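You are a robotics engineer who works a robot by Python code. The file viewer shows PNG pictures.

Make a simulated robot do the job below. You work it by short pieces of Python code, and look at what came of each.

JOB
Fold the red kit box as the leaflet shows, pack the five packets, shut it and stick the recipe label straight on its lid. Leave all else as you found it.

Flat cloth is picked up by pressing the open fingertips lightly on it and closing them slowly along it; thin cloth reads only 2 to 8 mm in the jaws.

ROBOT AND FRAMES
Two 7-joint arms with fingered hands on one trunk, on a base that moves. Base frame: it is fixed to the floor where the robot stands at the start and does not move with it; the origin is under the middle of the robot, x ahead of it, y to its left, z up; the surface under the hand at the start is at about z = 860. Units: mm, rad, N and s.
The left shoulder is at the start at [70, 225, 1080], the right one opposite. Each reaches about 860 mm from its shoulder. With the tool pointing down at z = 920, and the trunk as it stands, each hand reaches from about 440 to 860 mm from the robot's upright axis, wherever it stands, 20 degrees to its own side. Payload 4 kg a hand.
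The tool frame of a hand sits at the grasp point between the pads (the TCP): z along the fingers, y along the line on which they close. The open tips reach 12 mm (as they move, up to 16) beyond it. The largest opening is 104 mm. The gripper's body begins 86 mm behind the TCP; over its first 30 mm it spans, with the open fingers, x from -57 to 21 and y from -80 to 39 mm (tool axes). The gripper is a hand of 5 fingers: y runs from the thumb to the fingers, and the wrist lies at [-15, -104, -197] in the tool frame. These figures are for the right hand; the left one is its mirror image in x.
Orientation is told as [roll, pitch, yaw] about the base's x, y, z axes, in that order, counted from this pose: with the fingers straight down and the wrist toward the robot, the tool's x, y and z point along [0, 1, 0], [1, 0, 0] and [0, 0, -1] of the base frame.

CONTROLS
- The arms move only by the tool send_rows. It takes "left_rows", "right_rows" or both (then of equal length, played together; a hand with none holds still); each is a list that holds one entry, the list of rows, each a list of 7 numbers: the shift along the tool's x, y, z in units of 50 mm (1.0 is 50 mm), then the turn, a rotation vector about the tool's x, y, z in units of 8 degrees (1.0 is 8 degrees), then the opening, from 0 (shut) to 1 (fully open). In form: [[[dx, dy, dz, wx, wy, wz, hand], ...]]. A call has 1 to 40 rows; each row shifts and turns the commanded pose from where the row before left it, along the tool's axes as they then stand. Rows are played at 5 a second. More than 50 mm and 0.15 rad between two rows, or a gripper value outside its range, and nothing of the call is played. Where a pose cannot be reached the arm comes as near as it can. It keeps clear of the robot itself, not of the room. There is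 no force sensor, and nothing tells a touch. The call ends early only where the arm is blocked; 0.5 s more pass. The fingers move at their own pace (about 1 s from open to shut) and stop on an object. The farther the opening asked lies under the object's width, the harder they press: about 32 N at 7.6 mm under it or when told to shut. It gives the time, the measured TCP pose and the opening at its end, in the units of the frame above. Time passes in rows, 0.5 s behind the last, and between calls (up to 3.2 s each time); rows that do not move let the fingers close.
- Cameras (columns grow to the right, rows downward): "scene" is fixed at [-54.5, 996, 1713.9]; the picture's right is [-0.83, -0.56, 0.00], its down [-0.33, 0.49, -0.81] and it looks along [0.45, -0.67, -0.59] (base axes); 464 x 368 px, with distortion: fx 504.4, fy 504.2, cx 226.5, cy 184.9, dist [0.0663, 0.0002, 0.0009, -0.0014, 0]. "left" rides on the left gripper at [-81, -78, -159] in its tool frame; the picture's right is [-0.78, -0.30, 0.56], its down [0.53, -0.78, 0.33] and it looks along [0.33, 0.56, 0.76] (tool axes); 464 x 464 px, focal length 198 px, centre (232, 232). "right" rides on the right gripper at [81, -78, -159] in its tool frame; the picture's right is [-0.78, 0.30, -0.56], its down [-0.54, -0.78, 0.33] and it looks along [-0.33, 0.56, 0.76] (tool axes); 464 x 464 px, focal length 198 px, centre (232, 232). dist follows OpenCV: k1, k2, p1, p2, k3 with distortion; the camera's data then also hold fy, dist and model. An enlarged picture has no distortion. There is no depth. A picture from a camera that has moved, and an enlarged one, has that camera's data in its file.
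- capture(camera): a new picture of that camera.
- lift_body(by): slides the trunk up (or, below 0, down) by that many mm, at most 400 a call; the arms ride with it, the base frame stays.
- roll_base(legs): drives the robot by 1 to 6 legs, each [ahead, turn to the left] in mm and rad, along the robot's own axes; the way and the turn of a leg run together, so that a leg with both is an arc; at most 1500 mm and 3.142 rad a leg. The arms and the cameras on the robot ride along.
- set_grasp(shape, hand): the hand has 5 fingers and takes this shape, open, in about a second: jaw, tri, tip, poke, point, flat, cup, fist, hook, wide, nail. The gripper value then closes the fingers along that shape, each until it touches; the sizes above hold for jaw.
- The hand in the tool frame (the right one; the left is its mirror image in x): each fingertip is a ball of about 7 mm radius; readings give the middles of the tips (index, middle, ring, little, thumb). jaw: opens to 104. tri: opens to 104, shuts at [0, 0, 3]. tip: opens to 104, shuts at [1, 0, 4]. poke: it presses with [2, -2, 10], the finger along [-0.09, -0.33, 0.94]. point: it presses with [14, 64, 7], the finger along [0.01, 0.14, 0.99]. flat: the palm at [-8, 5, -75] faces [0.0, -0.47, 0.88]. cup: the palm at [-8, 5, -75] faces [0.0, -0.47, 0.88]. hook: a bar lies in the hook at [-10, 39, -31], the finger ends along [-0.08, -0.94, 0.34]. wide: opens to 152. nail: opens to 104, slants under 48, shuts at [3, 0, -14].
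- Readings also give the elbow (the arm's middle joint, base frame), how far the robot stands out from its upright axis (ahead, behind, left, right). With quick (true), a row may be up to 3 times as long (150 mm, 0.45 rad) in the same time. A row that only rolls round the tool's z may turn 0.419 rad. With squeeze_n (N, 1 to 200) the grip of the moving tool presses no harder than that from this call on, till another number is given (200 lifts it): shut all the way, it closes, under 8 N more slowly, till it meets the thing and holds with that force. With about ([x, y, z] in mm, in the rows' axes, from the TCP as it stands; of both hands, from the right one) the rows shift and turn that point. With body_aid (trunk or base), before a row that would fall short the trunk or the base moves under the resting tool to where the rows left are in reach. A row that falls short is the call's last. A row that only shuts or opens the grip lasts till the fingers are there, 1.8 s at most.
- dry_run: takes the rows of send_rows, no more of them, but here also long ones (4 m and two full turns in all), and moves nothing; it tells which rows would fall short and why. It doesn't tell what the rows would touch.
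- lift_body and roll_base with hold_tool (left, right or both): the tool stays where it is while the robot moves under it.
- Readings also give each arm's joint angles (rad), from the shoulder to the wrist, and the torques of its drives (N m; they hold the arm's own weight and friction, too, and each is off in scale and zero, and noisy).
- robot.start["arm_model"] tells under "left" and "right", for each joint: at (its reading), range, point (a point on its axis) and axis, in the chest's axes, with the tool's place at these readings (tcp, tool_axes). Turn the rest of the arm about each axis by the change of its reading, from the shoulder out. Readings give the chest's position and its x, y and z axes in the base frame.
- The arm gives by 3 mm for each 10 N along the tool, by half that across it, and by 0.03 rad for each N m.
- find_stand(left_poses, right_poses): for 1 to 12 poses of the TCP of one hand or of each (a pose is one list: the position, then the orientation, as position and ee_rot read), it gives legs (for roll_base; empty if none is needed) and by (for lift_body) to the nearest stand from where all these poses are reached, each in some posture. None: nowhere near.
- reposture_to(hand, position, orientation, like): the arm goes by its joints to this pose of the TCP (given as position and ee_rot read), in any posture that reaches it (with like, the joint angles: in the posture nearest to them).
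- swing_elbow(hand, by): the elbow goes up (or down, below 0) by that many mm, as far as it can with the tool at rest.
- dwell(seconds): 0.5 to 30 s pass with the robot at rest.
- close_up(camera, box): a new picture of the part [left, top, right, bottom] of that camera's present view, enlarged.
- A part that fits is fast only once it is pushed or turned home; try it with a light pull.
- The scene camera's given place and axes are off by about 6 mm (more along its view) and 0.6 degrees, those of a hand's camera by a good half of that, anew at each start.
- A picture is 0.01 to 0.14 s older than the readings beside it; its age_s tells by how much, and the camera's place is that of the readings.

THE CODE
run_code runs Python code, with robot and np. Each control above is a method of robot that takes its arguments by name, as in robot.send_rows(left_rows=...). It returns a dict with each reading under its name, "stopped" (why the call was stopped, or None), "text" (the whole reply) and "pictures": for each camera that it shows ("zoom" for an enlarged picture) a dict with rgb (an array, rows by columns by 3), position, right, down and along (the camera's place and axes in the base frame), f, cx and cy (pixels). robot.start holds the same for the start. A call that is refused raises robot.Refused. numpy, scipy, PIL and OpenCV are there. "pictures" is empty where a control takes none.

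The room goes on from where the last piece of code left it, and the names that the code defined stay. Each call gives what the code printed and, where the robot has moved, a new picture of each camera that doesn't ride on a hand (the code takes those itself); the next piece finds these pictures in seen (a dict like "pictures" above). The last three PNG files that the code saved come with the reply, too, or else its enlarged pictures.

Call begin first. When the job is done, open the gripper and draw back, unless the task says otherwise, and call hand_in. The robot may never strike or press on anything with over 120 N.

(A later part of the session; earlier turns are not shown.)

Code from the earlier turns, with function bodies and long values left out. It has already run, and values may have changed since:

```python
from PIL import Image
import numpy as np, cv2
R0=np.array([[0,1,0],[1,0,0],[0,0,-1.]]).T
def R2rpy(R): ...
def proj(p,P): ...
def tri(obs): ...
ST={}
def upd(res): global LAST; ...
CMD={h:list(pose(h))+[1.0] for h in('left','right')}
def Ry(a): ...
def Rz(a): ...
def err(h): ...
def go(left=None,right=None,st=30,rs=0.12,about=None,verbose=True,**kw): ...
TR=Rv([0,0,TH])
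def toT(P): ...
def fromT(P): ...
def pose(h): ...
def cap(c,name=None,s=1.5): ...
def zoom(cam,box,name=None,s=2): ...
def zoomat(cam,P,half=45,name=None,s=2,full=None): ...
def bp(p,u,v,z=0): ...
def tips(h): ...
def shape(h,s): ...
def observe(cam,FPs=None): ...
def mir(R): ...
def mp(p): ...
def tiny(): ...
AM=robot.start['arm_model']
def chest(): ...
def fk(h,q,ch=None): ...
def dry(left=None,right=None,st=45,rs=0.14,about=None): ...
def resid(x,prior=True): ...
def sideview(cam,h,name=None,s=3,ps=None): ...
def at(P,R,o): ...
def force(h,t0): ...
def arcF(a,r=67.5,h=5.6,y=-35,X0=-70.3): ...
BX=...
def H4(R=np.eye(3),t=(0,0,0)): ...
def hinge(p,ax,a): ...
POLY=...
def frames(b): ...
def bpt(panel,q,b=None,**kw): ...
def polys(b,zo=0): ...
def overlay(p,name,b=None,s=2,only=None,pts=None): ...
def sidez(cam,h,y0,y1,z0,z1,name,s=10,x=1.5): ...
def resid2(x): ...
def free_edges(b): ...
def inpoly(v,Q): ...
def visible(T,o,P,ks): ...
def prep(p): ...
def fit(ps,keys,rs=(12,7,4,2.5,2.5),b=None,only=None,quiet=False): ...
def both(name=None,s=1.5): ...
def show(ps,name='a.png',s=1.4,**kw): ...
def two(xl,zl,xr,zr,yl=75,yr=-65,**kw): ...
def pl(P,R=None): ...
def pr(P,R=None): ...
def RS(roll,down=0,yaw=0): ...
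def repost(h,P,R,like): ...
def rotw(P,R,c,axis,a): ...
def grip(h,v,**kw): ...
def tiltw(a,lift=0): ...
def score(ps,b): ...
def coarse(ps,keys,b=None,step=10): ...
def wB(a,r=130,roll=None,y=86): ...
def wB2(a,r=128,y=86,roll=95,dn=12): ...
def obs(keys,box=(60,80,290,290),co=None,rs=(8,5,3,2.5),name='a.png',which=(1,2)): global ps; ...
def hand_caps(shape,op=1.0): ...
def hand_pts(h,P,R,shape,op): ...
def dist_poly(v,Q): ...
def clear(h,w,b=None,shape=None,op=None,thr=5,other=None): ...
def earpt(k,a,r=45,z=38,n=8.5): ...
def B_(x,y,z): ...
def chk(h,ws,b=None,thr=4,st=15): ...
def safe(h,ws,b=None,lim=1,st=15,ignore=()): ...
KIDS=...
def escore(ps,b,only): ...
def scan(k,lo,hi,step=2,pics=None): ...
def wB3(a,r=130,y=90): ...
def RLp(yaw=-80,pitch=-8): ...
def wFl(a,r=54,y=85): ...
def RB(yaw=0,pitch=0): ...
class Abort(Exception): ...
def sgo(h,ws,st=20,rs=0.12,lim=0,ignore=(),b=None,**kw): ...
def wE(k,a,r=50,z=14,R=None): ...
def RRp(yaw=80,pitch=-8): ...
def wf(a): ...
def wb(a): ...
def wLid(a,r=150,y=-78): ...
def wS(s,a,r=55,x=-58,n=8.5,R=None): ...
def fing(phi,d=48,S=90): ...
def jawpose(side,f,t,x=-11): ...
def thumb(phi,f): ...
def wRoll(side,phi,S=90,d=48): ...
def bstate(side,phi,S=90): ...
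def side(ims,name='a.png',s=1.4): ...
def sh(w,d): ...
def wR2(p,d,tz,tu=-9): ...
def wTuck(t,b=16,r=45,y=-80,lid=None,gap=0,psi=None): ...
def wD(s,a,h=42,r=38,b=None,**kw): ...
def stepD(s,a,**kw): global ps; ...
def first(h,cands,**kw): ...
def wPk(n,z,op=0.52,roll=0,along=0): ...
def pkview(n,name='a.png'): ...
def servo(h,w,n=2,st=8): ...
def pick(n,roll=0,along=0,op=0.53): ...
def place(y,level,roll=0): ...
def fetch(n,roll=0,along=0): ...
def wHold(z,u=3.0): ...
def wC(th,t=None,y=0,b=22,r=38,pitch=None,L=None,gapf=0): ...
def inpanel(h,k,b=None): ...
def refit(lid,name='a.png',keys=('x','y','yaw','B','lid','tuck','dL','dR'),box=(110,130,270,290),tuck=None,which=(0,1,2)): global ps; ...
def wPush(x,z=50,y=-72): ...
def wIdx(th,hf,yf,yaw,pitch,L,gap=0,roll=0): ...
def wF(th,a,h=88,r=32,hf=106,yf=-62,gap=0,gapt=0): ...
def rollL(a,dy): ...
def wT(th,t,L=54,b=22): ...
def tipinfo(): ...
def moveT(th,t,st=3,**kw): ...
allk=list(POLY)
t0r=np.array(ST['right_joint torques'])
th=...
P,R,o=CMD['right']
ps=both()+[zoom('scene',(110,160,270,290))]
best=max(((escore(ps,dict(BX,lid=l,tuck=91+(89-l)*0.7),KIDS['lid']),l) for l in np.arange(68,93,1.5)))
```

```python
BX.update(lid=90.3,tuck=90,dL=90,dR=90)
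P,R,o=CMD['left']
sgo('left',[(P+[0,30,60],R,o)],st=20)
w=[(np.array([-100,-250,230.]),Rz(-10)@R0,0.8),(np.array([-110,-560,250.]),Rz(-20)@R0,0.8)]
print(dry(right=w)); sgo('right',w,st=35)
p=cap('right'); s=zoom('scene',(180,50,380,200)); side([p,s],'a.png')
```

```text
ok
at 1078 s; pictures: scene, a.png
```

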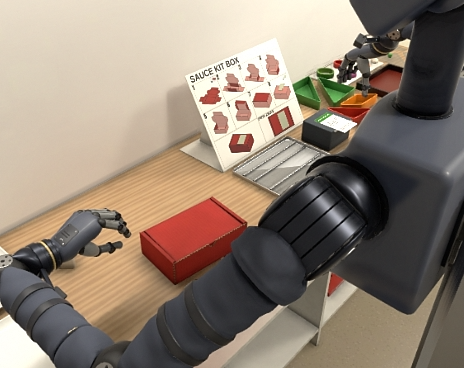

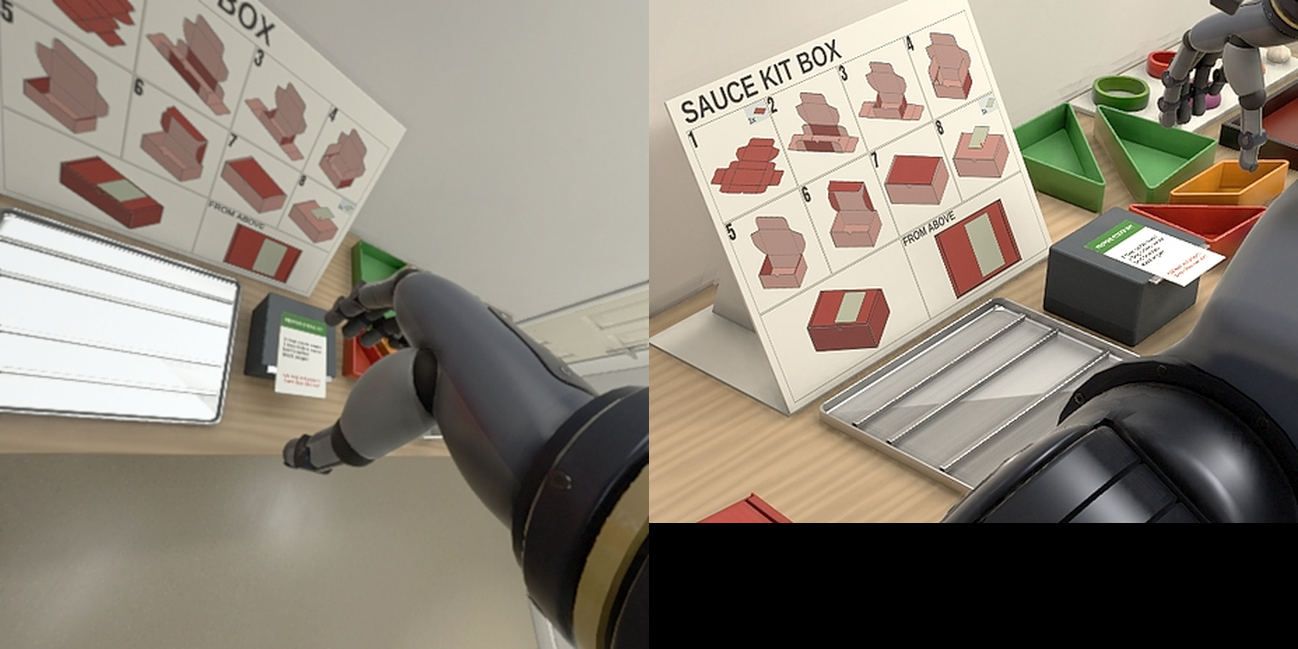

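```python
zl=zoom('right',(170,200,260,290)); zf=zoom('right',(140,125,260,215)); zs=zoom('scene',(295,105,365,160))
side([zl,zf,zs],'a.png')
print(zl['rgb'].shape,zs['rgb'].shape,zf['rgb'].shape)
```

```text
(464, 464, 3) (374, 464, 3) (464, 464, 3)
at 1078 s; pictures: a.png
```

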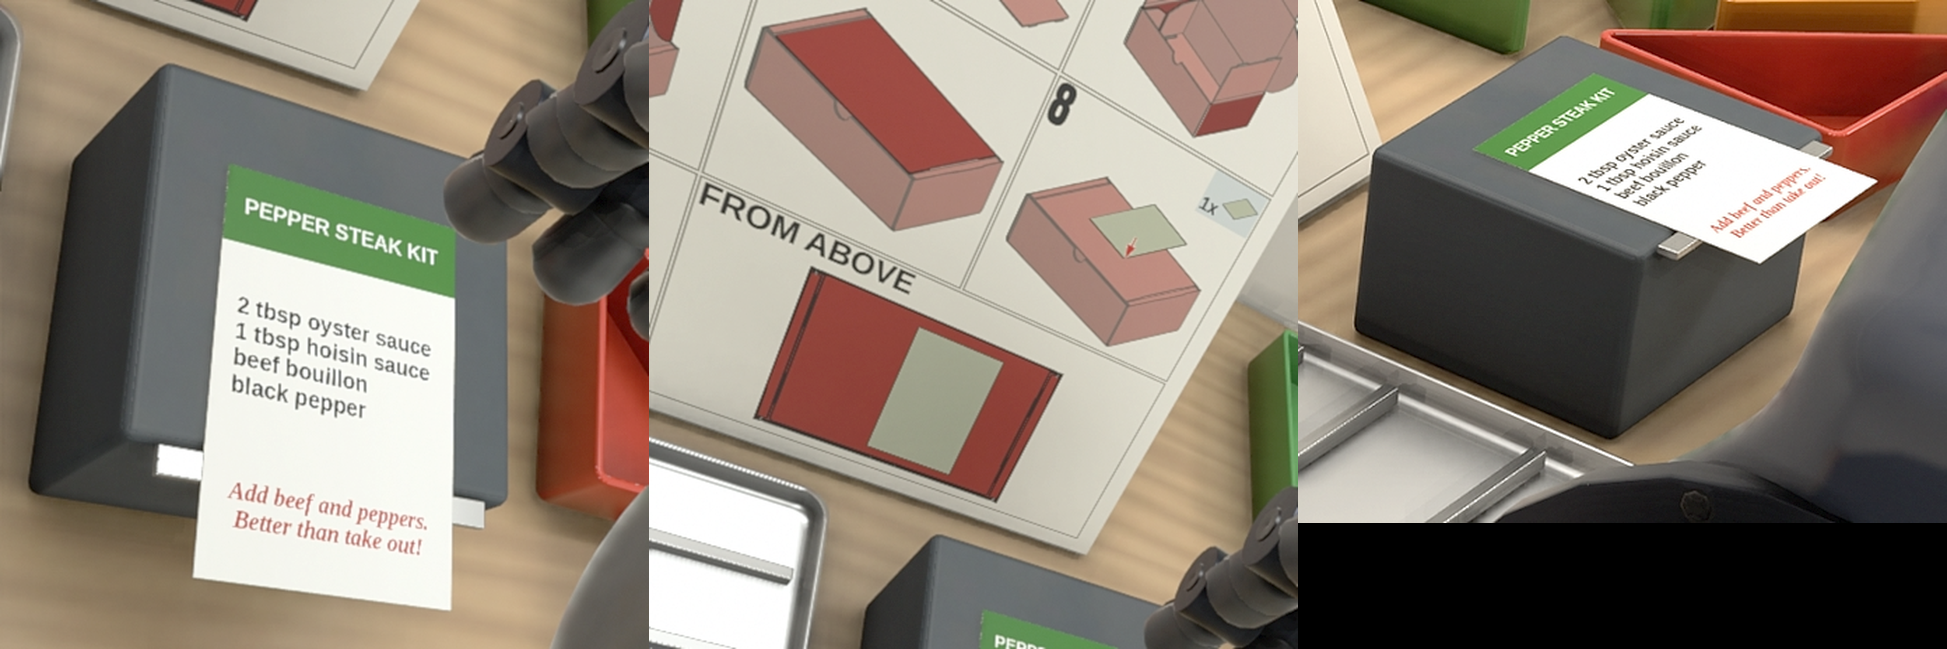

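```python
import cv2
def T2(a,b): return tri([(zl,a[0]/1.4,a[1]/1.4),(zs,(b[0]-1298)/1.4,b[1]/1.4)])
for n,a,b in [('FL',(229,164),(1475,149)),('NL',(193,577),(1759,264)),('NR',(451,610),(1877,181)),('gR',(454,298),(1647,93)),('gL',(223,238),(1527,170)),('dFL',(166,67),(1378,150)),('dNL',(127,441),(1640,257)),('mL',(157,474),(1672,254)),('mR',(484,528),(1832,150)),('bNL',(33,492),(1614,437))]:
    X,r=T2(a,b); print(n,np.round(X,1),r)
src=(np.array([(811,268),(1062,374),(996,501),(755,418)],float)-[649,0])/1.4
W_,H_=217.6,136.0
dst=np.array([(-W_/2,H_/2),(W_/2,H_/2),(W_/2,-H_/2),(-W_/2,-H_/2)])
Hh=cv2.getPerspectiveTransform(src.astype('f4'),dst.astype('f4'))
lab=(np.array([(918,327),(1003,364),(951,475),(868,445)],float)-[649,0])/1.4
print(np.round(cv2.perspectiveTransform(lab[None],Hh)[0],1))
S=np.array([[4,0,520],[0,-4,340],[0,0,1.]]); zz=zf['rgb']
Image.fromarray(cv2.warpPerspective(zz,S@Hh@np.array([[1,0,.5],[0,1,.5],[0,0,1]]),(1040,680),flags=cv2.INTER_CUBIC)).save('a.png')
```

```text
FL [  28.2 -608.    66.8] [array([0.3, 5. ]), array([-3.6, -2.1])]
NL [ -85.2 -607.9   63.9] [array([0.9, 2.4]), array([-1.9, -0.3])]
NR [ -85.1 -686.8   62. ] [array([0.5, 0.9]), array([-0.8, -0.1])]
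gR [   7.  -686.5   63.8] [array([0.6, 2.5]), array([-2.1, -0.8])]
gL [   6.4 -608.1   66. ] [array([0.5, 3.4]), array([-2.5, -1.3])]
dFL [  53.4 -586.9   65.9] [array([-0. ,  4.3]), array([-2.9, -2.2])]
dNL [ -52.8 -587.2   63.1] [array([0.3, 1.2]), array([-0.9, -0.4])]
mL [ -59.9 -595.9   63.2] [array([0.3, 0.8]), array([-0.6, -0.3])]
mR [ -60.2 -700.1   59.5] [array([0.7, 1.3]), array([-1.2, -0.1])]
bNL [ -52.  -587.3   -7.8] [array([0.6, 2.1]), array([-1.8, -0.6])]
[[-18.2  57.4]
 [ 58.3  56. ]
 [ 60.  -58.1]
 [-17.  -57.2]]
at 1078 s; pictures: a.png
```

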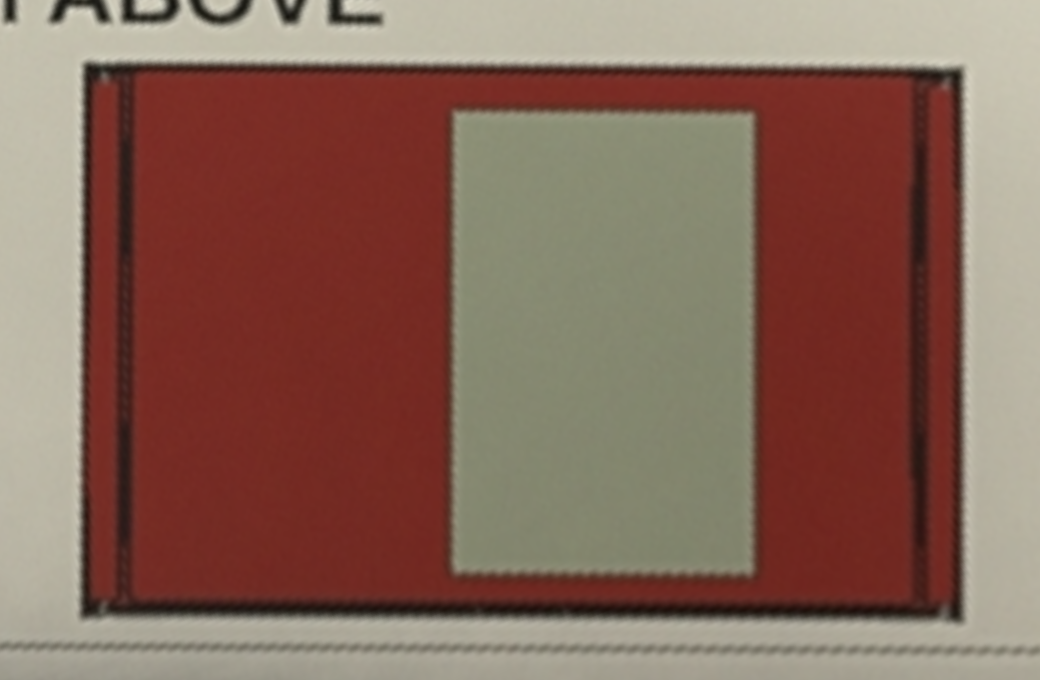

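```python
zl1=zl
sgo('right',[(np.array([-150,-620,170.]),Rz(-30)@Ry(-15)@R0,0.8)],st=30)
p=cap('right'); zl2=zoomat('right',np.array([-28,-647,68.]),50); side([p,zl2],'a.png')
print(ST['right_joint angles'],[k for k in ST])
for nm in ('jaw','tip','tri'):
    try:
        pts,rs,ns=hand_pts('right',np.zeros(3),np.eye(3),nm,0.0)
        if nm=='jaw':
            for n in ('thumb','idx'): print(n,[(tuple(np.round(p_).astype(int).tolist()),r) for p_,r in zip(pts[ns==n],rs[ns==n].tolist())])
    except Exception as e: print(nm,e)
```

```text
[1.314, 1.916, -1.766, 1.913, 0.529, -0.49, 1.255] ['stopped', 't', 'left_position', 'left_ee_rot', 'left_gripper_width', 'left_shape', 'left_fingertips', 'left_joint angles', 'left_joint torques', 'left_elbow', 'right_position', 'right_ee_rot', 'right_gripper_width', 'right_shape', 'right_fingertips', 'right_joint angles', 'right_joint torques', 'right_elbow', 'trunk travel left (down, up)', 'robot x, y, heading', 'stands out', 'chest position', 'chest axes', 'arm_model', "left joints allow a turn about the tool's z of", "right joints allow a turn about the tool's z of", 'right hand out of reach, approached as far as the arm can', 'left hand out of reach, approached as far as the arm can']
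thumb [((2, -32, -90), 15.0), ((2, -32, -84), 15.0), ((2, -31, -77), 15.0), ((2, -31, -71), 15.0), ((1, -31, -65), 15.0), ((1, -30, -58), 15.0), ((1, -30, -52), 15.0), ((1, -30, -52), 9.0), ((1, -28, -46), 9.0), ((1, -26, -41), 9.0), ((0, -24, -35), 9.0), ((0, -21, -29), 9.0), ((0, -19, -24), 9.0), ((0, -17, -18), 9.0), ((0, -17, -18), 7.0), ((0, -14, -11), 7.0), ((0, -11, -5), 7.0), ((0, -8, 2), 7.0)]
idx [((3, 32, -76), 8.0), ((3, 32, -70), 8.0), ((3, 31, -63), 8.0), ((4, 31, -57), 8.0), ((4, 31, -50), 8.0), ((4, 30, -44), 8.0), ((4, 30, -38), 8.0), ((5, 29, -31), 8.0), ((5, 29, -31), 7.5), ((5, 26, -26), 7.5), ((5, 23, -20), 7.5), ((5, 20, -14), 7.5), ((5, 17, -8), 7.5), ((5, 17, -8), 7.0), ((6, 12, -2), 7.0), ((6, 7, 4), 7.0)]
at 1079 s; pictures: scene, a.png
```

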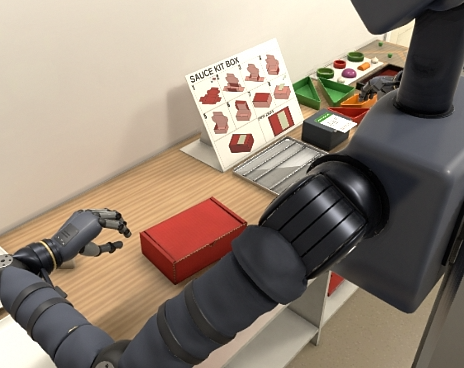

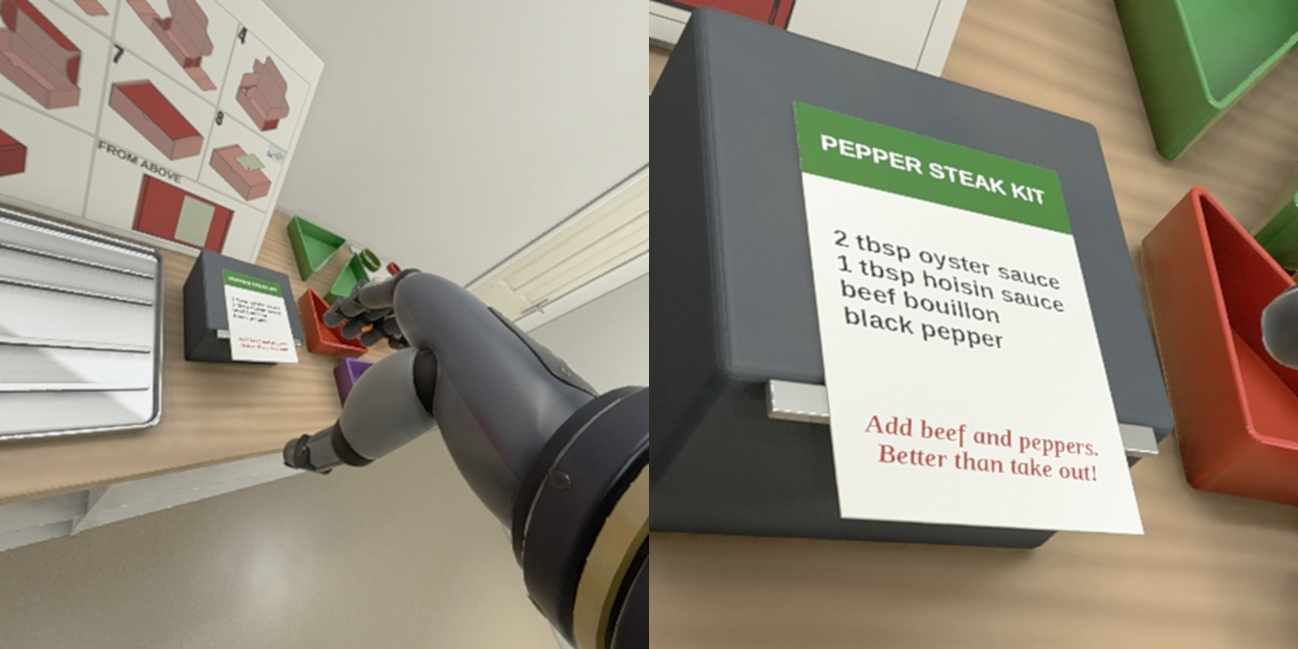

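```python
def T3(a,b): return tri([(zl1,a[0]/1.4,a[1]/1.4),(zl2,(b[0]-649)/1.4,b[1]/1.4)])
for n,a,b in [('FL',(229,164),(793,101)),('NL',(193,577),(841,517)),('NR',(451,610),(1144,534)),('gR',(454,298),(1073,235)),('gL',(223,238),(802,172)),('mL',(157,474),(771,413)),('mR',(484,528),(1159,450))]:
    X,r=T3(a,b); print(n,np.round(X,1),r)
cs=[(793,101),(1058,171),(1144,534),(841,517)]
for z in (64,68,70,72):
    Q=np.array([bp(zl2,(u-649)/1.4,v/1.4,z) for u,v in cs]); print(z,np.round(Q[:,:2],1).tolist(),np.round(np.linalg.norm(Q-np.roll(Q,1,0),axis=1),1))
print(ST['chest position'],ST['trunk travel left (down, up)'],ST['stands out'])
def fs(poses):
    r=robot.find_stand(right_poses=[fromT(P).tolist()+R2rpy(TR@R).tolist() for P,R in poses]); return r['text'][:200].replace('\n',' | ')
for roll in (0,180):
  for psi in (-20,0,20):
    for pit in (-70,-85):
        A=(np.array([-74,-647,69.]),Ry(pit+90)@Rz(psi)@Ry(-90)@R0@Rz(roll)); Bp=(B_(-46,-20,90),Rz(BX['yaw'])@Ry(15)@Rz(psi)@Ry(-90)@R0@Rz(roll))
        print(roll,psi,pit,fs([A,Bp]))
```

```text
FL [  25.8 -603.7   75.1] [array([-0.7, -0.2]), array([0.7, 0.1])]
NL [ -86.6 -602.2   75.2] [array([-0.7, -0.2]), array([0.7, 0.1])]
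NR [ -87.2 -677.6   74.9] [array([-0.8, -0.4]), array([0.9, 0.2])]
gR [   2.9 -678.7   74.7] [array([-0.2, -0.2]), array([0.2, 0.1])]
gL [   3.6 -603.6   75. ] [array([-0.6, -0.2]), array([0.6, 0.1])]
mL [ -62.3 -591.4   73.1] [array([-1.2, -0.2]), array([1.4, 0. ])]
mR [ -64.1 -687.7   76.3] [array([-0.6, -0.4]), array([0.7, 0.2])]
64 [[37.2, -608.9], [36.7, -687.9], [-81.4, -686.3], [-80.6, -607.5]] [117.8  79.  118.1  78.8]
68 [[33.0, -606.9], [32.5, -684.6], [-83.5, -683.0], [-82.7, -605.6]] [115.8  77.6 116.1  77.4]
70 [[31.0, -605.9], [30.5, -682.9], [-84.6, -681.3], [-83.8, -604.6]] [114.8  77.  115.1  76.7]
72 [[28.9, -604.9], [28.4, -681.2], [-85.6, -679.6], [-84.9, -603.6]] [113.8  76.3 114.   76.1]
[22.3, 327.0, 1308.6] [-805.0, 135.0] [559.0, 270.0, 508.0, 692.0]
0 -20 -70 legs: [] | by: -200.0
0 -20 -85 legs: [] | by: -200.0
0 0 -70 legs: [[0.0, -1.571], [75.0, 0.0], [0.0, 1.571]] | by: -100.0
0 0 -85 legs: [] | by: -300.0
0 20 -70 legs: [[0.0, -1.107], [167.7, 0.0], [0.0, 1.107]] | by: -100.0
0 20 -85 legs: [[0.0, -1.571], [75.0, 0.0], [0.0, 1.571]] | by: -300.0
180 -20 -70 legs: [] | by: 0.0
180 -20 -85 legs: [] | by: 0.0
180 0 -70 legs: [] | by: -100.0
180 0 -85 legs: [] | by: -100.0
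180 20 -70 legs: [[0.0, -0.785], [106.1, 0.0], [0.0, 0.785]] | by: 0.0
180 20 -85 legs: [[0.0, -0.785], [106.1, 0.0], [0.0, 0.785]] | by: 0.0
at 1079 s; pictures: scene
```

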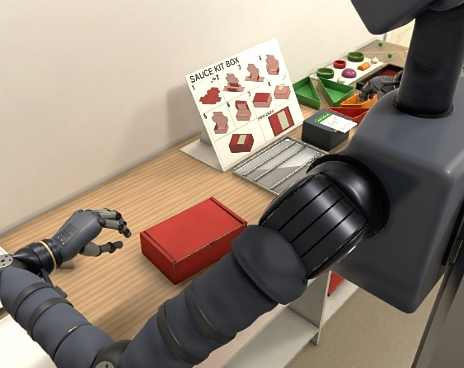

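```python
from scipy.optimize import least_squares
from scipy.spatial.transform import Rotation as Rot
RG={h:np.array(AM[h]['range']) for h in ('left','right')}
CH=chest(); print(CH[0])
def ik(h,P,R,dz=0,q0=None,n=8,seed=0):
    rg=RG[h]; mid=rg.mean(1); half=(rg[:,1]-rg[:,0])/2; ch=(CH[0]+[0,0,dz],CH[1]); rs=np.random.RandomState(seed); out=[]
    def f(q):
        p,Rq,_,_=fk(h,q,ch); return np.r_[(p-P)/2,Rot.from_matrix(Rq@R.T).as_rotvec()*100,((q-mid)/half)**3*0.6]
    for s in ([np.array(q0)] if q0 is not None else [mid+half*rs.uniform(-.7,.7,7) for _ in range(n)]):
        r=least_squares(f,np.clip(s,rg[:,0]+1e-3,rg[:,1]-1e-3),bounds=(rg[:,0],rg[:,1]),max_nfev=60)
        e=np.linalg.norm(r.fun[:6]); m=np.minimum(r.x-rg[:,0],rg[:,1]-r.x).min()
        if e<0.7 and not any(np.linalg.norm(r.x-o[1])<0.3 for o in out): out.append((m,r.x,fk(h,r.x,ch)[2][3]))
    return sorted(out,key=lambda o:-o[0])
def RL(psi,tilt,roll,yaw=-0.7): return Rz(yaw)@Ry(tilt)@Rz(psi)@Ry(-90)@R0@Rz(roll)
for roll,psi,dz in [(180,-20,0),(180,-20,-100),(180,0,-100),(180,-10,-150),(0,-20,-200),(0,-10,-250),(0,-20,-300)]:
    a=ik('right',np.array([-74,-642,73.]),RL(psi,5,roll),dz,n=6); b=ik('right',B_(-46,-20,95),RL(psi,15,roll,BX['yaw']),dz,n=6)
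    print(roll,psi,dz)
    for nm,s in(('A',a),('B',b)):
        for m,q,e in s[:2]: print('  ',nm,round(m,2),np.round(q,2),np.round(e))
```

```text
[-545.01    3.43  448.6 ]
180 -20 0
   A 0.95 [ 0.18  1.52 -0.98  1.57 -0.15 -0.33 -1.22] [-458. -550.  417.]
   A 0.69 [-0.47  1.42 -0.22  1.56  0.09 -0.32 -1.59] [-481. -547.  392.]
   B 0.23 [ 1.3  -0.1  -1.99  1.68 -2.31  1.78  2.36] [-162. -172.  353.]
   B 0.13 [ 0.21 -0.22 -0.95  1.68 -0.67 -1.88 -1.98] [-398. -135.  139.]
180 -20 -100
   A 0.75 [ 0.12  1.79 -0.87  1.77  0.14 -0.31 -1.34] [-469. -547.  406.]
   A 0.72 [-0.11  1.84 -0.72  1.77 -0.06 -0.31 -1.07] [-452. -543.  423.]
   B 0.26 [ 1.7  -0.14 -2.    1.83 -1.93  1.68  2.46] [-153. -156.  382.]
   B 0.0 [ 0.2  -0.4  -0.85  1.83 -0.89 -2.01 -2.29] [-402.  -79.   60.]
180 0 -100
   A 0.81 [ 0.56  1.76 -1.26  1.57 -0.12  0.17 -1.38] [-492. -549.  388.]
   A 0.51 [ 1.57  0.39  2.05  1.57 -0.8  -1.5   0.97] [-176. -363.  338.]
   B 0.29 [ 1.51  0.09 -1.87  2.09 -2.32  1.72  2.19] [-146. -233.  323.]
   B 0.09 [ 0.08 -0.31 -0.81  2.09  2.44  1.84  0.57] [-437. -107.   41.]
180 -10 -150
   A 0.72 [ 0.72  1.84 -1.27  1.75 -1.84  0.19  0.44] [-517. -545.  355.]
   A 0.63 [ 0.17  1.93 -0.92  1.75 -0.28 -0.04 -0.96] [-480. -536.  401.]
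   B 0.34 [ 1.87 -0.06 -1.96  2.01 -1.91  1.59  2.38] [-159. -182.  387.]
   B 0.34 [ 1.87 -0.06 -1.96  2.01  1.23 -1.58 -0.76] [-160. -181.  389.]
0 -20 -200
   A 0.88 [-0.17  0.48  0.73  1.51 -0.1   0.54  0.65] [-509. -386.  -36.]
   A 0.69 [-0.46  0.84  0.43  1.51  0.94  0.73 -0.05] [-554. -472.   49.]
   B 0.33 [ 0.18 -0.08 -1.14  1.88 -1.81 -1.46  1.04] [-409. -179.  -72.]
   B 0.3 [ 0.12 -0.11 -1.09  1.88  1.27  1.39 -2.08] [-428. -169.  -74.]
0 -10 -250
   A 0.97 [-0.15  0.57  0.82  1.52 -0.4   0.59  1.11] [-501. -411.  -71.]
   A 0.7 [-0.45  0.83  0.61  1.52  0.53  0.62  0.45] [-553. -474.   -1.]
   B 0.35 [ 0.19 -0.05 -1.12  2.09  1.47  1.3  -2.2 ] [-406. -188. -123.]
   B 0.35 [ 0.18 -0.05 -1.11  2.09 -1.68 -1.29  0.94] [-409. -186. -123.]
0 -20 -300
   A 0.79 [-0.14  0.54  0.83  1.72 -0.49  0.3   1.11] [-499. -405. -125.]
   A 0.73 [-0.42  0.78  0.7   1.72  0.83  0.37  0.03] [-553. -463.  -63.]
   B 0.24 [ 0.37 -0.16 -1.16  2.03 -1.67 -1.5   0.71] [-350. -150. -149.]
   B 0.22 [ 0.33 -0.18 -1.14  2.03  1.45  1.45 -2.43] [-363. -144. -152.]
at 1079 s; pictures: none, as the robot has not moved
```

```python
qB=[0.18,-0.08,-1.14,1.88,1.3,1.4,-2.1]; qA=[-0.17,0.48,0.73,1.51,-0.1,0.54,0.65]
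for psi in (-20,-10):
  a=ik('right',np.array([-74,-642,73.]),RL(psi,6,0),-200,q0=qA); print('A',psi,[(round(m,2),np.round(q,2),np.round(e)) for m,q,e in a])
  for dx,dy,yw in [(0,0,-7.7),(0,0,10),(60,-60,0),(60,-120,0),(60,-120,10),(100,0,0)]:
    b=dict(BX,x=BX['x']+dx,y=BX['y']+dy,yaw=yw)
    s=ik('right',bpt('base',(-46,-20,95),b=b),RL(psi,15,0,yw),-200,n=5)
    print(psi,dx,dy,yw,[(round(m,2),np.round(q,2).tolist(),np.round(e).tolist()) for m,q,e in s[:2]])
```

```text
A -20 [(np.float64(0.82), array([-0.1 ,  0.42,  0.81,  1.52, -0.39,  0.54,  0.86]), array([-492., -368.,  -47.]))]
-20 0 0 -7.7 [(np.float64(0.33), [0.18, -0.07, -1.14, 1.88, -1.81, -1.46, 1.04], [-409.0, -179.0, -72.0]), (np.float64(0.3), [0.12, -0.11, -1.09, 1.88, 1.27, 1.39, -2.08], [-428.0, -169.0, -74.0])]
-20 0 0 10 [(np.float64(0.4), [-0.07, 0.03, -0.93, 2.11, 1.37, 0.93, -1.98], [-486.0, -214.0, -82.0]), (np.float64(0.4), [0.2, 0.19, -1.16, 2.11, -1.59, -1.26, 1.12], [-401.0, -265.0, -70.0])]
-20 60 -60 0 [(np.float64(0.49), [0.17, 0.12, -0.92, 2.02, 1.53, 1.18, -2.01], [-407.0, -245.0, -74.0]), (np.float64(0.49), [0.34, 0.23, -1.09, 2.02, -1.49, -1.39, 1.14], [-357.0, -279.0, -55.0])]
-20 60 -120 0 [(np.float64(0.37), [0.08, 0.24, -0.78, 2.14, 1.59, 1.08, -1.98], [-434.0, -285.0, -73.0]), (np.float64(0.37), [0.01, 0.16, -0.7, 2.14, -1.61, -0.96, 1.16], [-458.0, -260.0, -79.0])]
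-20 60 -120 10 [(np.float64(0.3), [0.07, 0.39, -0.73, 2.21, 1.72, 0.94, -1.88], [-440.0, -334.0, -60.0]), (np.float64(0.3), [-0.08, 0.2, -0.55, 2.21, -1.5, -0.69, 1.22], [-483.0, -278.0, -77.0])]
-20 100 0 0 [(np.float64(0.4), [0.37, 0.0, -1.01, 1.78, 1.58, 1.28, -1.97], [-347.0, -205.0, -55.0]), (np.float64(0.39), [0.35, -0.01, -0.99, 1.78, -1.57, -1.26, 1.17], [-351.0, -202.0, -57.0])]
A -10 [(np.float64(0.95), array([-0.16,  0.55,  0.76,  1.41, -0.29,  0.68,  0.96]), array([-505., -406.,  -24.]))]
-10 0 0 -7.7 [(np.float64(0.44), [0.2, 0.04, -1.18, 2.0, -1.69, -1.4, 1.1], [-401.0, -217.0, -73.0]), (np.float64(0.39), [0.08, -0.01, -1.09, 2.0, 1.36, 1.26, -2.02], [-439.0, -199.0, -79.0])]
-10 0 0 10 [(np.float64(0.32), [0.3, 0.34, -1.23, 2.2, -1.44, -1.25, 1.23], [-373.0, -313.0, -52.0]), (np.float64(0.27), [-0.33, -0.13, -0.68, 2.2, 1.22, 0.43, -1.79], [-565.0, -166.0, -64.0])]
-10 60 -60 0 [(np.float64(0.4), [0.15, 0.22, -0.89, 2.11, 1.65, 1.05, -1.93], [-413.0, -280.0, -71.0]), (np.float64(0.4), [0.02, 0.1, -0.76, 2.11, 1.56, 0.87, -1.93], [-454.0, -242.0, -81.0])]
-10 60 -120 0 [(np.float64(0.3), [0.06, 0.35, -0.75, 2.21, 1.71, 0.96, -1.87], [-440.0, -323.0, -64.0]), (np.float64(0.3), [-0.11, 0.13, -0.54, 2.21, -1.54, -0.67, 1.23], [-494.0, -253.0, -80.0])]
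-10 60 -120 10 [(np.float64(0.26), [-0.05, 0.37, -0.55, 2.25, -1.35, -0.64, 1.34], [-474.0, -332.0, -63.0]), (np.float64(0.26), [0.63, 0.8, -1.35, 2.25, -1.18, -1.36, 1.6], [-328.0, -445.0, 55.0])]
-10 100 0 0 [(np.float64(0.54), [0.63, 0.23, -1.28, 1.88, -1.26, -1.47, 1.31], [-280.0, -277.0, -12.0]), (np.float64(0.5), [0.35, 0.1, -1.0, 1.88, 1.68, 1.15, -1.9], [-353.0, -238.0, -58.0])]
at 1079 s; pictures: none, as the robot has not moved
```

```python
sgo('right',[(np.array([-210,-620,230.]),Rz(-25)@Ry(-30)@R0,0.6)],st=30)
print(np.round(pose('left')[0]))
r=upd(robot.lift_body(by=-200,hold_tool='both')); print(r['stopped'],ST['chest position'],err('left'),err('right'))
print(ST['right_joint angles'],ST['left_joint angles'],toT(ST['left_elbow']) if 'toT' in globals() else '')
CH=chest()
RA=RL(-10,6,0)
wpre=(np.array([-190,-622,170.]),RA,0.4)
print(dry(right=[wpre]))
print([(round(m,2),np.round(q,2).tolist(),np.round(e).tolist()) for m,q,e in ik('right',wpre[0],RA,0,n=6)[:3]])
```

```text
[-53. 226. 169.]
None [21.8, 325.9, 1132.7] (array([ 0.52, -0.55,  0.5 ]), array([-0.26,  0.04,  0.11])) (array([ 3.47, -1.65,  1.7 ]), array([ 0.1 , -0.01,  0.45]))
[0.782, 2.503, -1.161, 2.098, 0.731, -0.054, 1.354] [0.682, 0.831, -0.298, 1.48, 2.405, -1.496, -1.162] [-321.4   468.77  109.1 ]
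ok
[(np.float64(0.71), [-0.28, 0.35, 1.17, 1.81, -0.78, 0.72, 1.58], [-551.0, -353.0, -21.0]), (np.float64(0.64), [0.13, 0.23, 1.41, 1.81, 1.86, -1.1, -1.28], [-430.0, -319.0, -40.0]), (np.float64(0.45), [0.76, 1.96, -1.79, 1.81, 1.64, 1.55, 0.03], [-552.0, -535.0, 347.0])]
at 1083 s; pictures: scene
```

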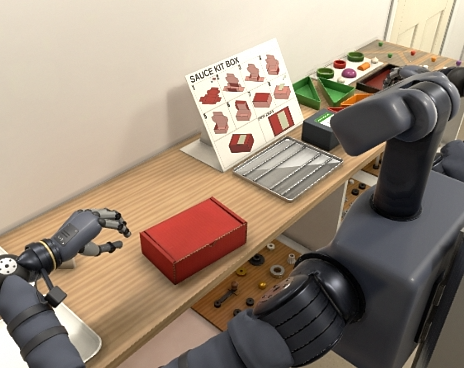

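```python
wpre=(np.array([-215,-620,220.]),RA,0.4)
sgo('right',[wpre],st=25,rs=0.12); print(ST['right_joint angles'],np.round(toT(ST['right_elbow'])))
ok=repost('right',wpre[0],RA,[-0.28,0.35,1.17,1.81,-0.78,0.72,1.58]); print(np.round(toT(ST['right_elbow'])),ST['chest position'])
```

```text
[2.314, 2.559, -2.019, 1.901, 0.236, 0.508, 0.892] [-668. -418.   85.]
refused it found no way there; nothing moved
[-668. -418.   85.] [21.4, 326.7, 1130.7]
at 1086 s; pictures: scene
```

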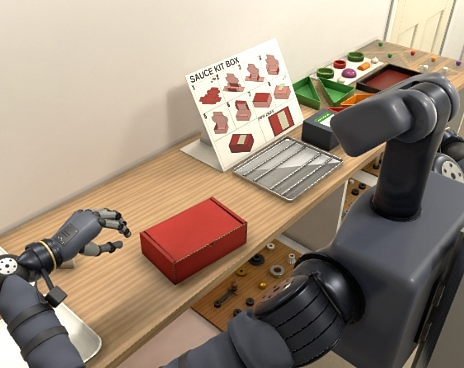

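```python
CH=chest()
q0=np.array(ST['right_joint angles']); s=ik('right',wpre[0],RA,0,q0=[-0.28,0.35,1.17,1.81,-0.78,0.72,1.58]); q1=s[0][1]; print(q0,np.round(q1,2))
for t in np.linspace(0,1,9):
    q=q0+(q1-q0)*t; p,R,pts,_=fk('right',q); print(round(t,2),np.round(q,2),'tcp',np.round(p),'wrist',np.round(pts[5]),'elbow',np.round(pts[3]))
```

```text
[ 2.31  2.56 -2.02  1.9   0.24  0.51  0.89] [-0.33  0.4   1.27  1.91 -0.86  0.68  1.79]
0.0 [ 2.31  2.56 -2.02  1.9   0.24  0.51  0.89] tcp [-211. -620.  219.] wrist [-418. -599.  136.] elbow [-665. -419.   85.]
0.12 [ 1.98  2.29 -1.61  1.9   0.1   0.53  1.  ] tcp [-186. -590.  349.] wrist [-400. -619.  291.] elbow [-660. -484.  189.]
0.25 [ 1.65  2.02 -1.2   1.9  -0.04  0.55  1.12] tcp [-121. -487.  430.] wrist [-325. -574.  400.] elbow [-602. -528.  268.]
0.38 [ 1.32  1.75 -0.79  1.9  -0.18  0.57  1.23] tcp [ -73. -365.  459.] wrist [-247. -505.  446.] elbow [-515. -549.  295.]
0.5 [ 0.99  1.48 -0.37  1.9  -0.31  0.59  1.34] tcp [ -58. -283.  468.] wrist [-197. -457.  444.] elbow [-434. -550.  266.]
0.62 [ 0.66  1.21  0.04  1.91 -0.45  0.61  1.45] tcp [ -57. -278.  468.] wrist [-177. -457.  407.] elbow [-388. -531.  191.]
0.75 [ 0.33  0.94  0.45  1.91 -0.59  0.64  1.56] tcp [ -58. -356.  435.] wrist [-192. -502.  332.] elbow [-397. -493.   98.]
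0.88 [ 0.    0.67  0.86  1.91 -0.72  0.66  1.68] tcp [ -92. -489.  344.] wrist [-267. -564.  227.] elbow [-462. -438.   21.]
1.0 [-0.33  0.4   1.27  1.91 -0.86  0.68  1.79] tcp [-215. -620.  220.] wrist [-422. -598.  137.] elbow [-566. -367.  -12.]
at 1086 s; pictures: none, as the robot has not moved
```

```python
for t in (0.25,0.5,0.75,1.0):
    q=q0+(q1-q0)*t; p,R,pts,_=fk('right',q); U,_,Vt=np.linalg.svd(R); R=U@Vt
    if t==1: p,R=wpre[0],RA
    if not repost('right',p,R,q): break
print(np.round(toT(ST['right_elbow'])),ST['chest position'],err('left'))
```

```text
right repost None [0.932, 2.246, -0.922, 1.906, 0.857, 0.742, 0.393] [ 0.13 -0.22 -0.4 ] [-0.   -0.18 -0.16]
right repost None [0.262, 2.197, -0.187, 1.906, 1.025, 0.881, 0.286] [-0.25  0.25 -0.43] [ 0.16  0.02 -0.03]
refused it found no way there; nothing moved
[-507. -489.  458.] [20.6, 326.6, 1128.7] (array([-0.81,  0.28,  0.9 ]), array([-0.2 , -0.  ,  0.15]))
at 1091 s; pictures: scene
```

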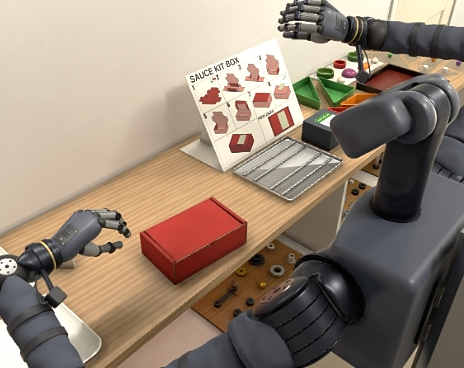

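```python
for i in range(2):
    r=upd(robot.swing_elbow(hand='right',by=-220)); print(r['stopped'],r['text'][:150].replace('\n',' | ')); print(ST['right_joint angles'],np.round(toT(ST['right_elbow'])),err('right'))
```

```text
None t: 1093.1 | left_position: [539.8, 481.8, 1030.6] | left_ee_rot: [-0.012, -0.876, -1.733] | left_gripper_width: 10.2 | left_shape: jaw | left_fingertips: [[-5.7
[-0.213, 1.628, 0.745, 1.902, -0.033, 0.569, 1.114] [-454. -549.  296.] (array([-0.09, -0.13, -0.43]), array([-0.  , -0.04, -0.03]))
None t: 1094.0 | left_position: [539.8, 481.8, 1030.5] | left_ee_rot: [-0.012, -0.876, -1.733] | left_gripper_width: 10.2 | left_shape: jaw | left_fingertips: [[-5.7
[-0.356, 1.623, 0.899, 1.901, -0.058, 0.569, 1.138] [-452. -550.  293.] (array([ 0.01, -0.12, -0.63]), array([ 0.12, -0.04, -0.01]))
at 1094 s; pictures: scene
```

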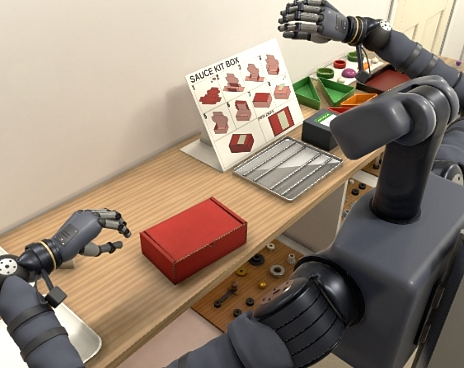

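```python
q0=np.array(ST['right_joint angles']); CH=chest()
path=[]
for t in np.linspace(0.15,1,6):
    q=q0+(q1-q0)*t; p,R,pts,_=fk('right',q); U,_,Vt=np.linalg.svd(R); R=U@Vt; path.append((p,R,0.4)); print(round(t,2),np.round(p),np.round(pts[3]))
if not repost('right',wpre[0],RA,q1):
    print(dry(right=path))
print(np.round(toT(ST['right_elbow'])))
```

```text
0.15 [ -72. -345.  463.] [-474. -551.  238.]
0.32 [ -92. -414.  443.] [-498. -538.  175.]
0.49 [-116. -480.  407.] [-520. -512.  116.]
0.66 [-144. -539.  357.] [-539. -474.   63.]
0.83 [-177. -587.  293.] [-554. -425.   18.]
1.0 [-215. -620.  216.] [-566. -367.  -16.]
right repost None [-0.686, 0.518, 1.162, 1.908, -0.126, 0.503, 1.203] [-0.52  1.38 -1.8 ] [-0.03 -0.28  0.14]
[-646. -403.   47.]
at 1097 s; pictures: scene
```

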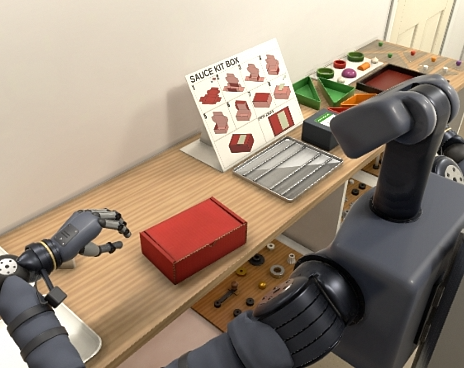

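```python
def tt(h='right'):
    P,R=pose(h); return np.round((np.array(tips(h))-P)@R,1)
shape('right','tri'); grip('right',0.0,squeeze_n=12); print(ST['right_gripper_width'],tt())
grip('right',0.3); print(ST['right_gripper_width'],tt())
LY=-0.7
G=np.array([-74.0,-641.7,73.0])
RA=RL(-10,6,0)
def wG(P,R,o): return (np.array(P,float)-R@[0,0,3.0],R,o)
RP=RL(-10,16,0,BX['yaw'])
route=[wG(G+[-90,10,40],RA,.3),wG(G+[-40,4,4],RA,.3),wG(G,RA,.3),wG(G+[-15,0,40],RA,0),wG([-110,-560,170],RA,0),wG([-110,-300,170],RL(-10,12,0,-4),0),wG(B_(-46,-20,150),RP,0),wG(B_(-46,-20,97),RP,0),wG(B_(-90,-20,97),RP,0.1)]
print(dry(right=route))
```

```text
right tri 101.7 [[8.9, 58.2, 3.3], [-9.2, 57.2, 4.3], [-25.0, -7.3, -51.9], [-37.0, -9.6, -57.5], [-0.3, -58.9, 2.2]] None
right [-215.  -618.5  218.5] err [-0.   1.5 -1.5] [-0.1 -0.2  0.3] w 0.1
0.1 [[  8.7   3.6   3.9]
 [ -9.6   4.    3.3]
 [-25.1  -7.3 -54.9]
 [-35.   -8.  -60.5]
 [ -0.2  -7.3   2.7]]
right [-215.  -618.5  218.5] err [-0.   1.5 -1.5] [-0.1 -0.2  0.3] w 31.1
31.1 [[  8.4  22.6   4.4]
 [ -9.2  21.7   4.4]
 [-25.1  -7.3 -54.9]
 [-35.7  -8.2 -62. ]
 [  0.1 -23.9   3.3]]
right hand would fall short: row 16, 17, 18, 19, 20 (row 16: joint 4 at its end (1 is at the shoulder); short by 38.0 mm and 0.017 rad; another posture of the arm reaches the last pose; with body_aid the robot looks for a place from which the rows are in reach)
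at 1103 s; pictures: scene
```

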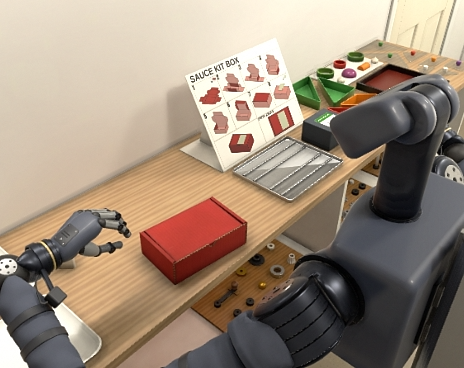

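```python
pick=[wG(G+[-90,10,40],RA,.3),wG(G+[-40,4,4],RA,.3),wG(G,RA,.3),wG(G+[-15,0,40],RA,0)]
for xm,zm in [(-20,140),(0,130),(-40,125)]:
    carry=[wG([-60,-560,zm],RA,0),wG([xm,-400,zm],RL(-10,10,0,-2),0),wG([xm,-200,zm],RL(-10,12,0,-5),0),wG(B_(-20,-60,zm),RP,0),wG(B_(-46,-20,zm),RP,0),wG(B_(-46,-20,97),RP,0),wG(B_(-90,-20,97),RP,0.1)]
    print(xm,zm,dry(right=pick+carry))
```

```text
-20 140 ok
0 130 ok
-40 125 ok
at 1103 s; pictures: scene
```

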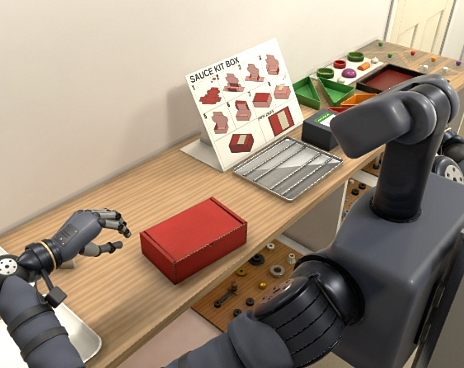

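```python
for w in pick: print(clear('right',w,shape='jaw',thr=30,other=False))
go(right=pick[:2],st=20,verbose=False); print(err('right'),ST['right_joint angles'])
p=cap('right'); z=zoomat('right',G+[0,0,0],55)
LC=np.array([(28.9,-604.9,73),(28.4,-681.2,73),(-85.6,-679.6,73),(-84.9,-603.6,73)])
from PIL import ImageDraw
def drawq(p,Qs,s=2,col=(0,255,255)):
    I=Image.fromarray((255*(p['rgb']/255.)**0.75).astype(np.uint8)); I=I.resize((int(I.width*s),int(I.height*s)),Image.LANCZOS); d=ImageDraw.Draw(I)
    for Q in Qs:
        uv=proj(p,np.array(Q,float))*s
        if len(uv)==1: d.ellipse([*(uv[0]-3),*(uv[0]+3)],outline=col)
        else: d.line([tuple(u) for u in np.vstack([uv,uv[:1]])],fill=col,width=1)
    return I
def hcat(Is,name='a.png'):
    I=Image.new('RGB',(sum(i.width for i in Is),max(i.height for i in Is))); x=0
    for i in Is: I.paste(i,(x,0)); x+=i.width
    I.save(name)
hcat([drawq(p,[LC],1.6),drawq(z,[LC]+[[t] for t in tips('right')],1.6)])
```

```text
thumb-table:27

(array([-0.76,  0.09,  0.59]), array([-0.12, -0.28,  0.31])) [-0.286, 0.508, 0.817, 1.464, -0.223, 0.737, 0.939]
at 1105 s; pictures: scene, a.png
```

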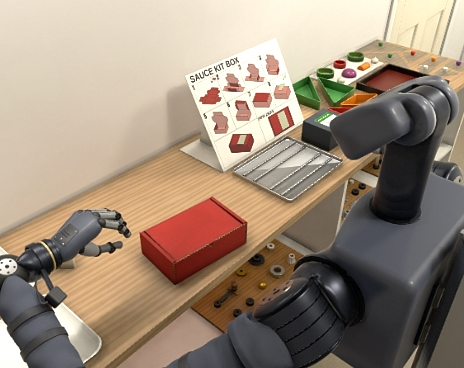

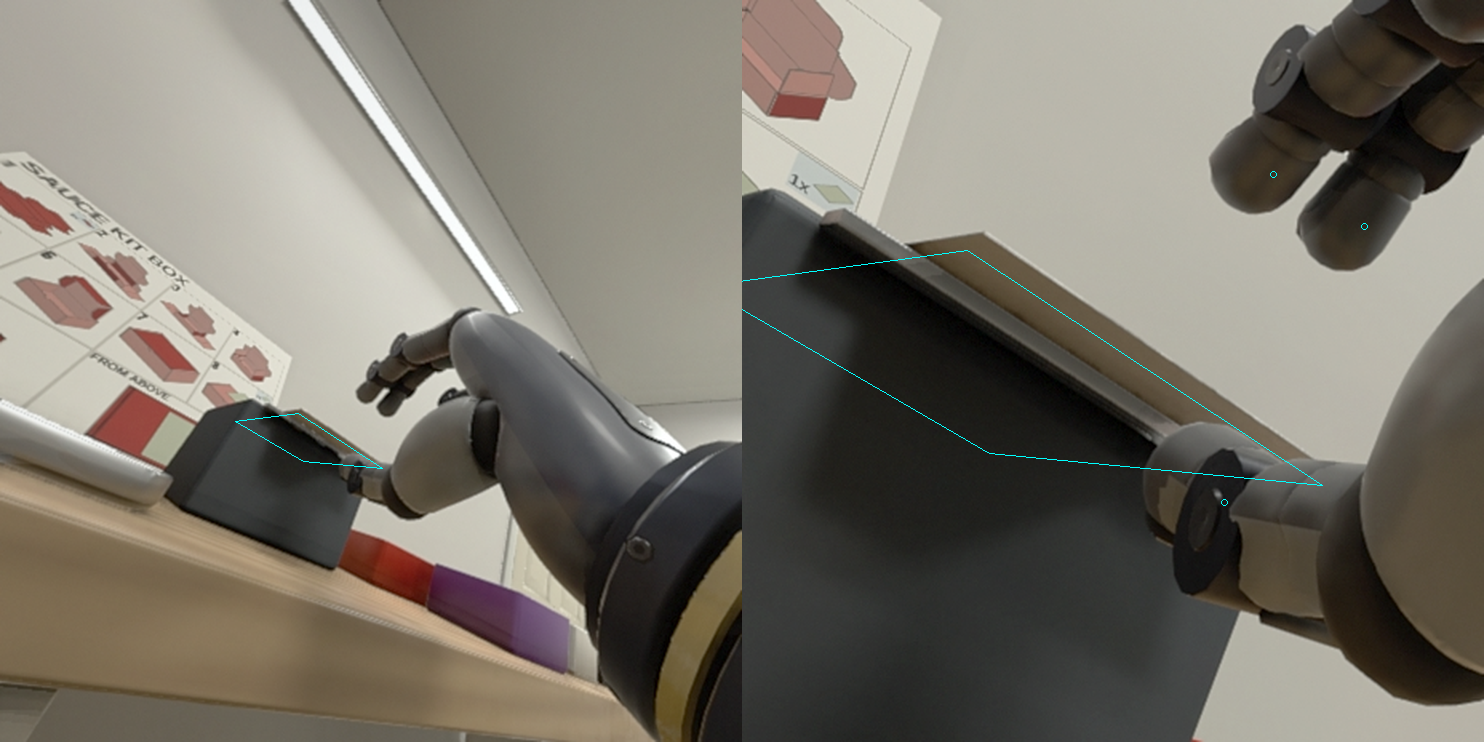

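```python
X,r=tri([(zl1,193/1.4,577/1.4),(zl2,(841-649)/1.4,517/1.4),(z,(984-742)/1.6,233/1.6)]); print(np.round(X,1),r)
X2,r=tri([(zl1,157/1.4,474/1.4),(zl2,(771-649)/1.4,413/1.4),(z,(842-742)/1.6,209/1.6)]); print(np.round(X2,1),r)
G=np.array([X[0]+10.5-0.4,X[1]-38,X[2]]); print(G)
w=wG(G+[0,0,1],RA,.3)
off=servo('right',w); print(off,np.round(tips('right'),1))
z=zoomat('right',G,40); side([z],'a.png',1.8)
```

```text
[ -86.8 -602.6   75.4] [array([0.5, 0.6]), array([2.4, 0.6]), array([-4.3, -0.9])]
[ -63.  -591.2   74.5] [array([-0.3,  0.9]), array([ 2.9, -0.3]), array([-3.4, -0.6])]
[ -76.72 -640.61   75.42]
[0. 0. 0.] [[ -72.  -633.1   98.9]
 [ -75.1 -649.9  100. ]
 [-139.2 -655.2   75.8]
 [-148.2 -664.3   75.8]
 [ -79.4 -641.1   52.9]]
at 1107 s; pictures: scene, a.png
```

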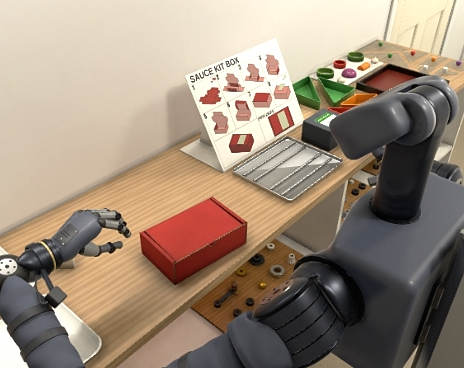

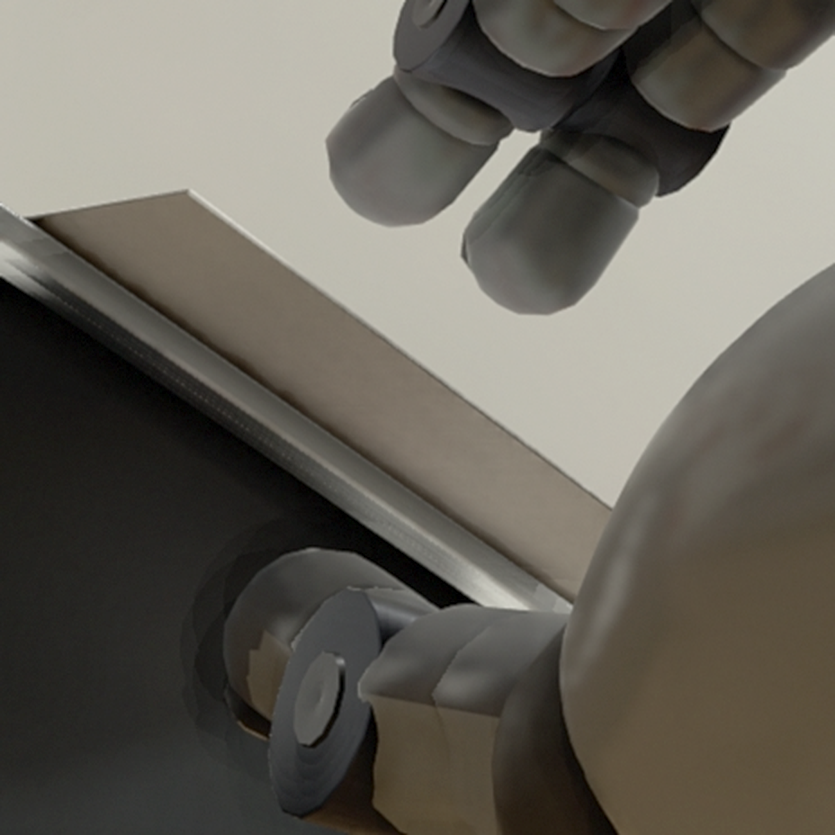

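```python
G=G+[2.5,0,0]
off=servo('right',wG(G+[0,0,0.5],RA,.3))
t0r=np.array(ST['right_joint torques'])
grip('right',0.1,squeeze_n=14); grip('right',0.0,squeeze_n=14)
print(np.round(tips('right'),1),tt(),np.round(force('right',t0r),1))
z=zoomat('right',G,40); s=zoom('scene',(295,105,365,160)); side([z,s],'a.png',1.8)
```

```text
right [ -77.  -640.    76.7] err [0.8 0.7 1. ] [-0.1 -0.2  0.3] w 13.2
right [ -77.2 -639.9   76.9] err [0.7 0.8 1.2] [-0.1 -0.3  0.4] w 6.9
[[ -72.6 -632.3   84.4]
 [ -76.4 -649.2   83.4]
 [-144.5 -652.8   76. ]
 [-150.9 -662.5   77.6]
 [ -76.2 -638.9   72.6]] [[  8.1   7.9   2.4]
 [ -9.2   6.5   1.8]
 [-24.7  -7.5 -63.5]
 [-35.4  -6.6 -68.2]
 [  1.2  -4.2   1.2]] [-0.9 -0.6  1. ]
at 1110 s; pictures: scene, a.png
```

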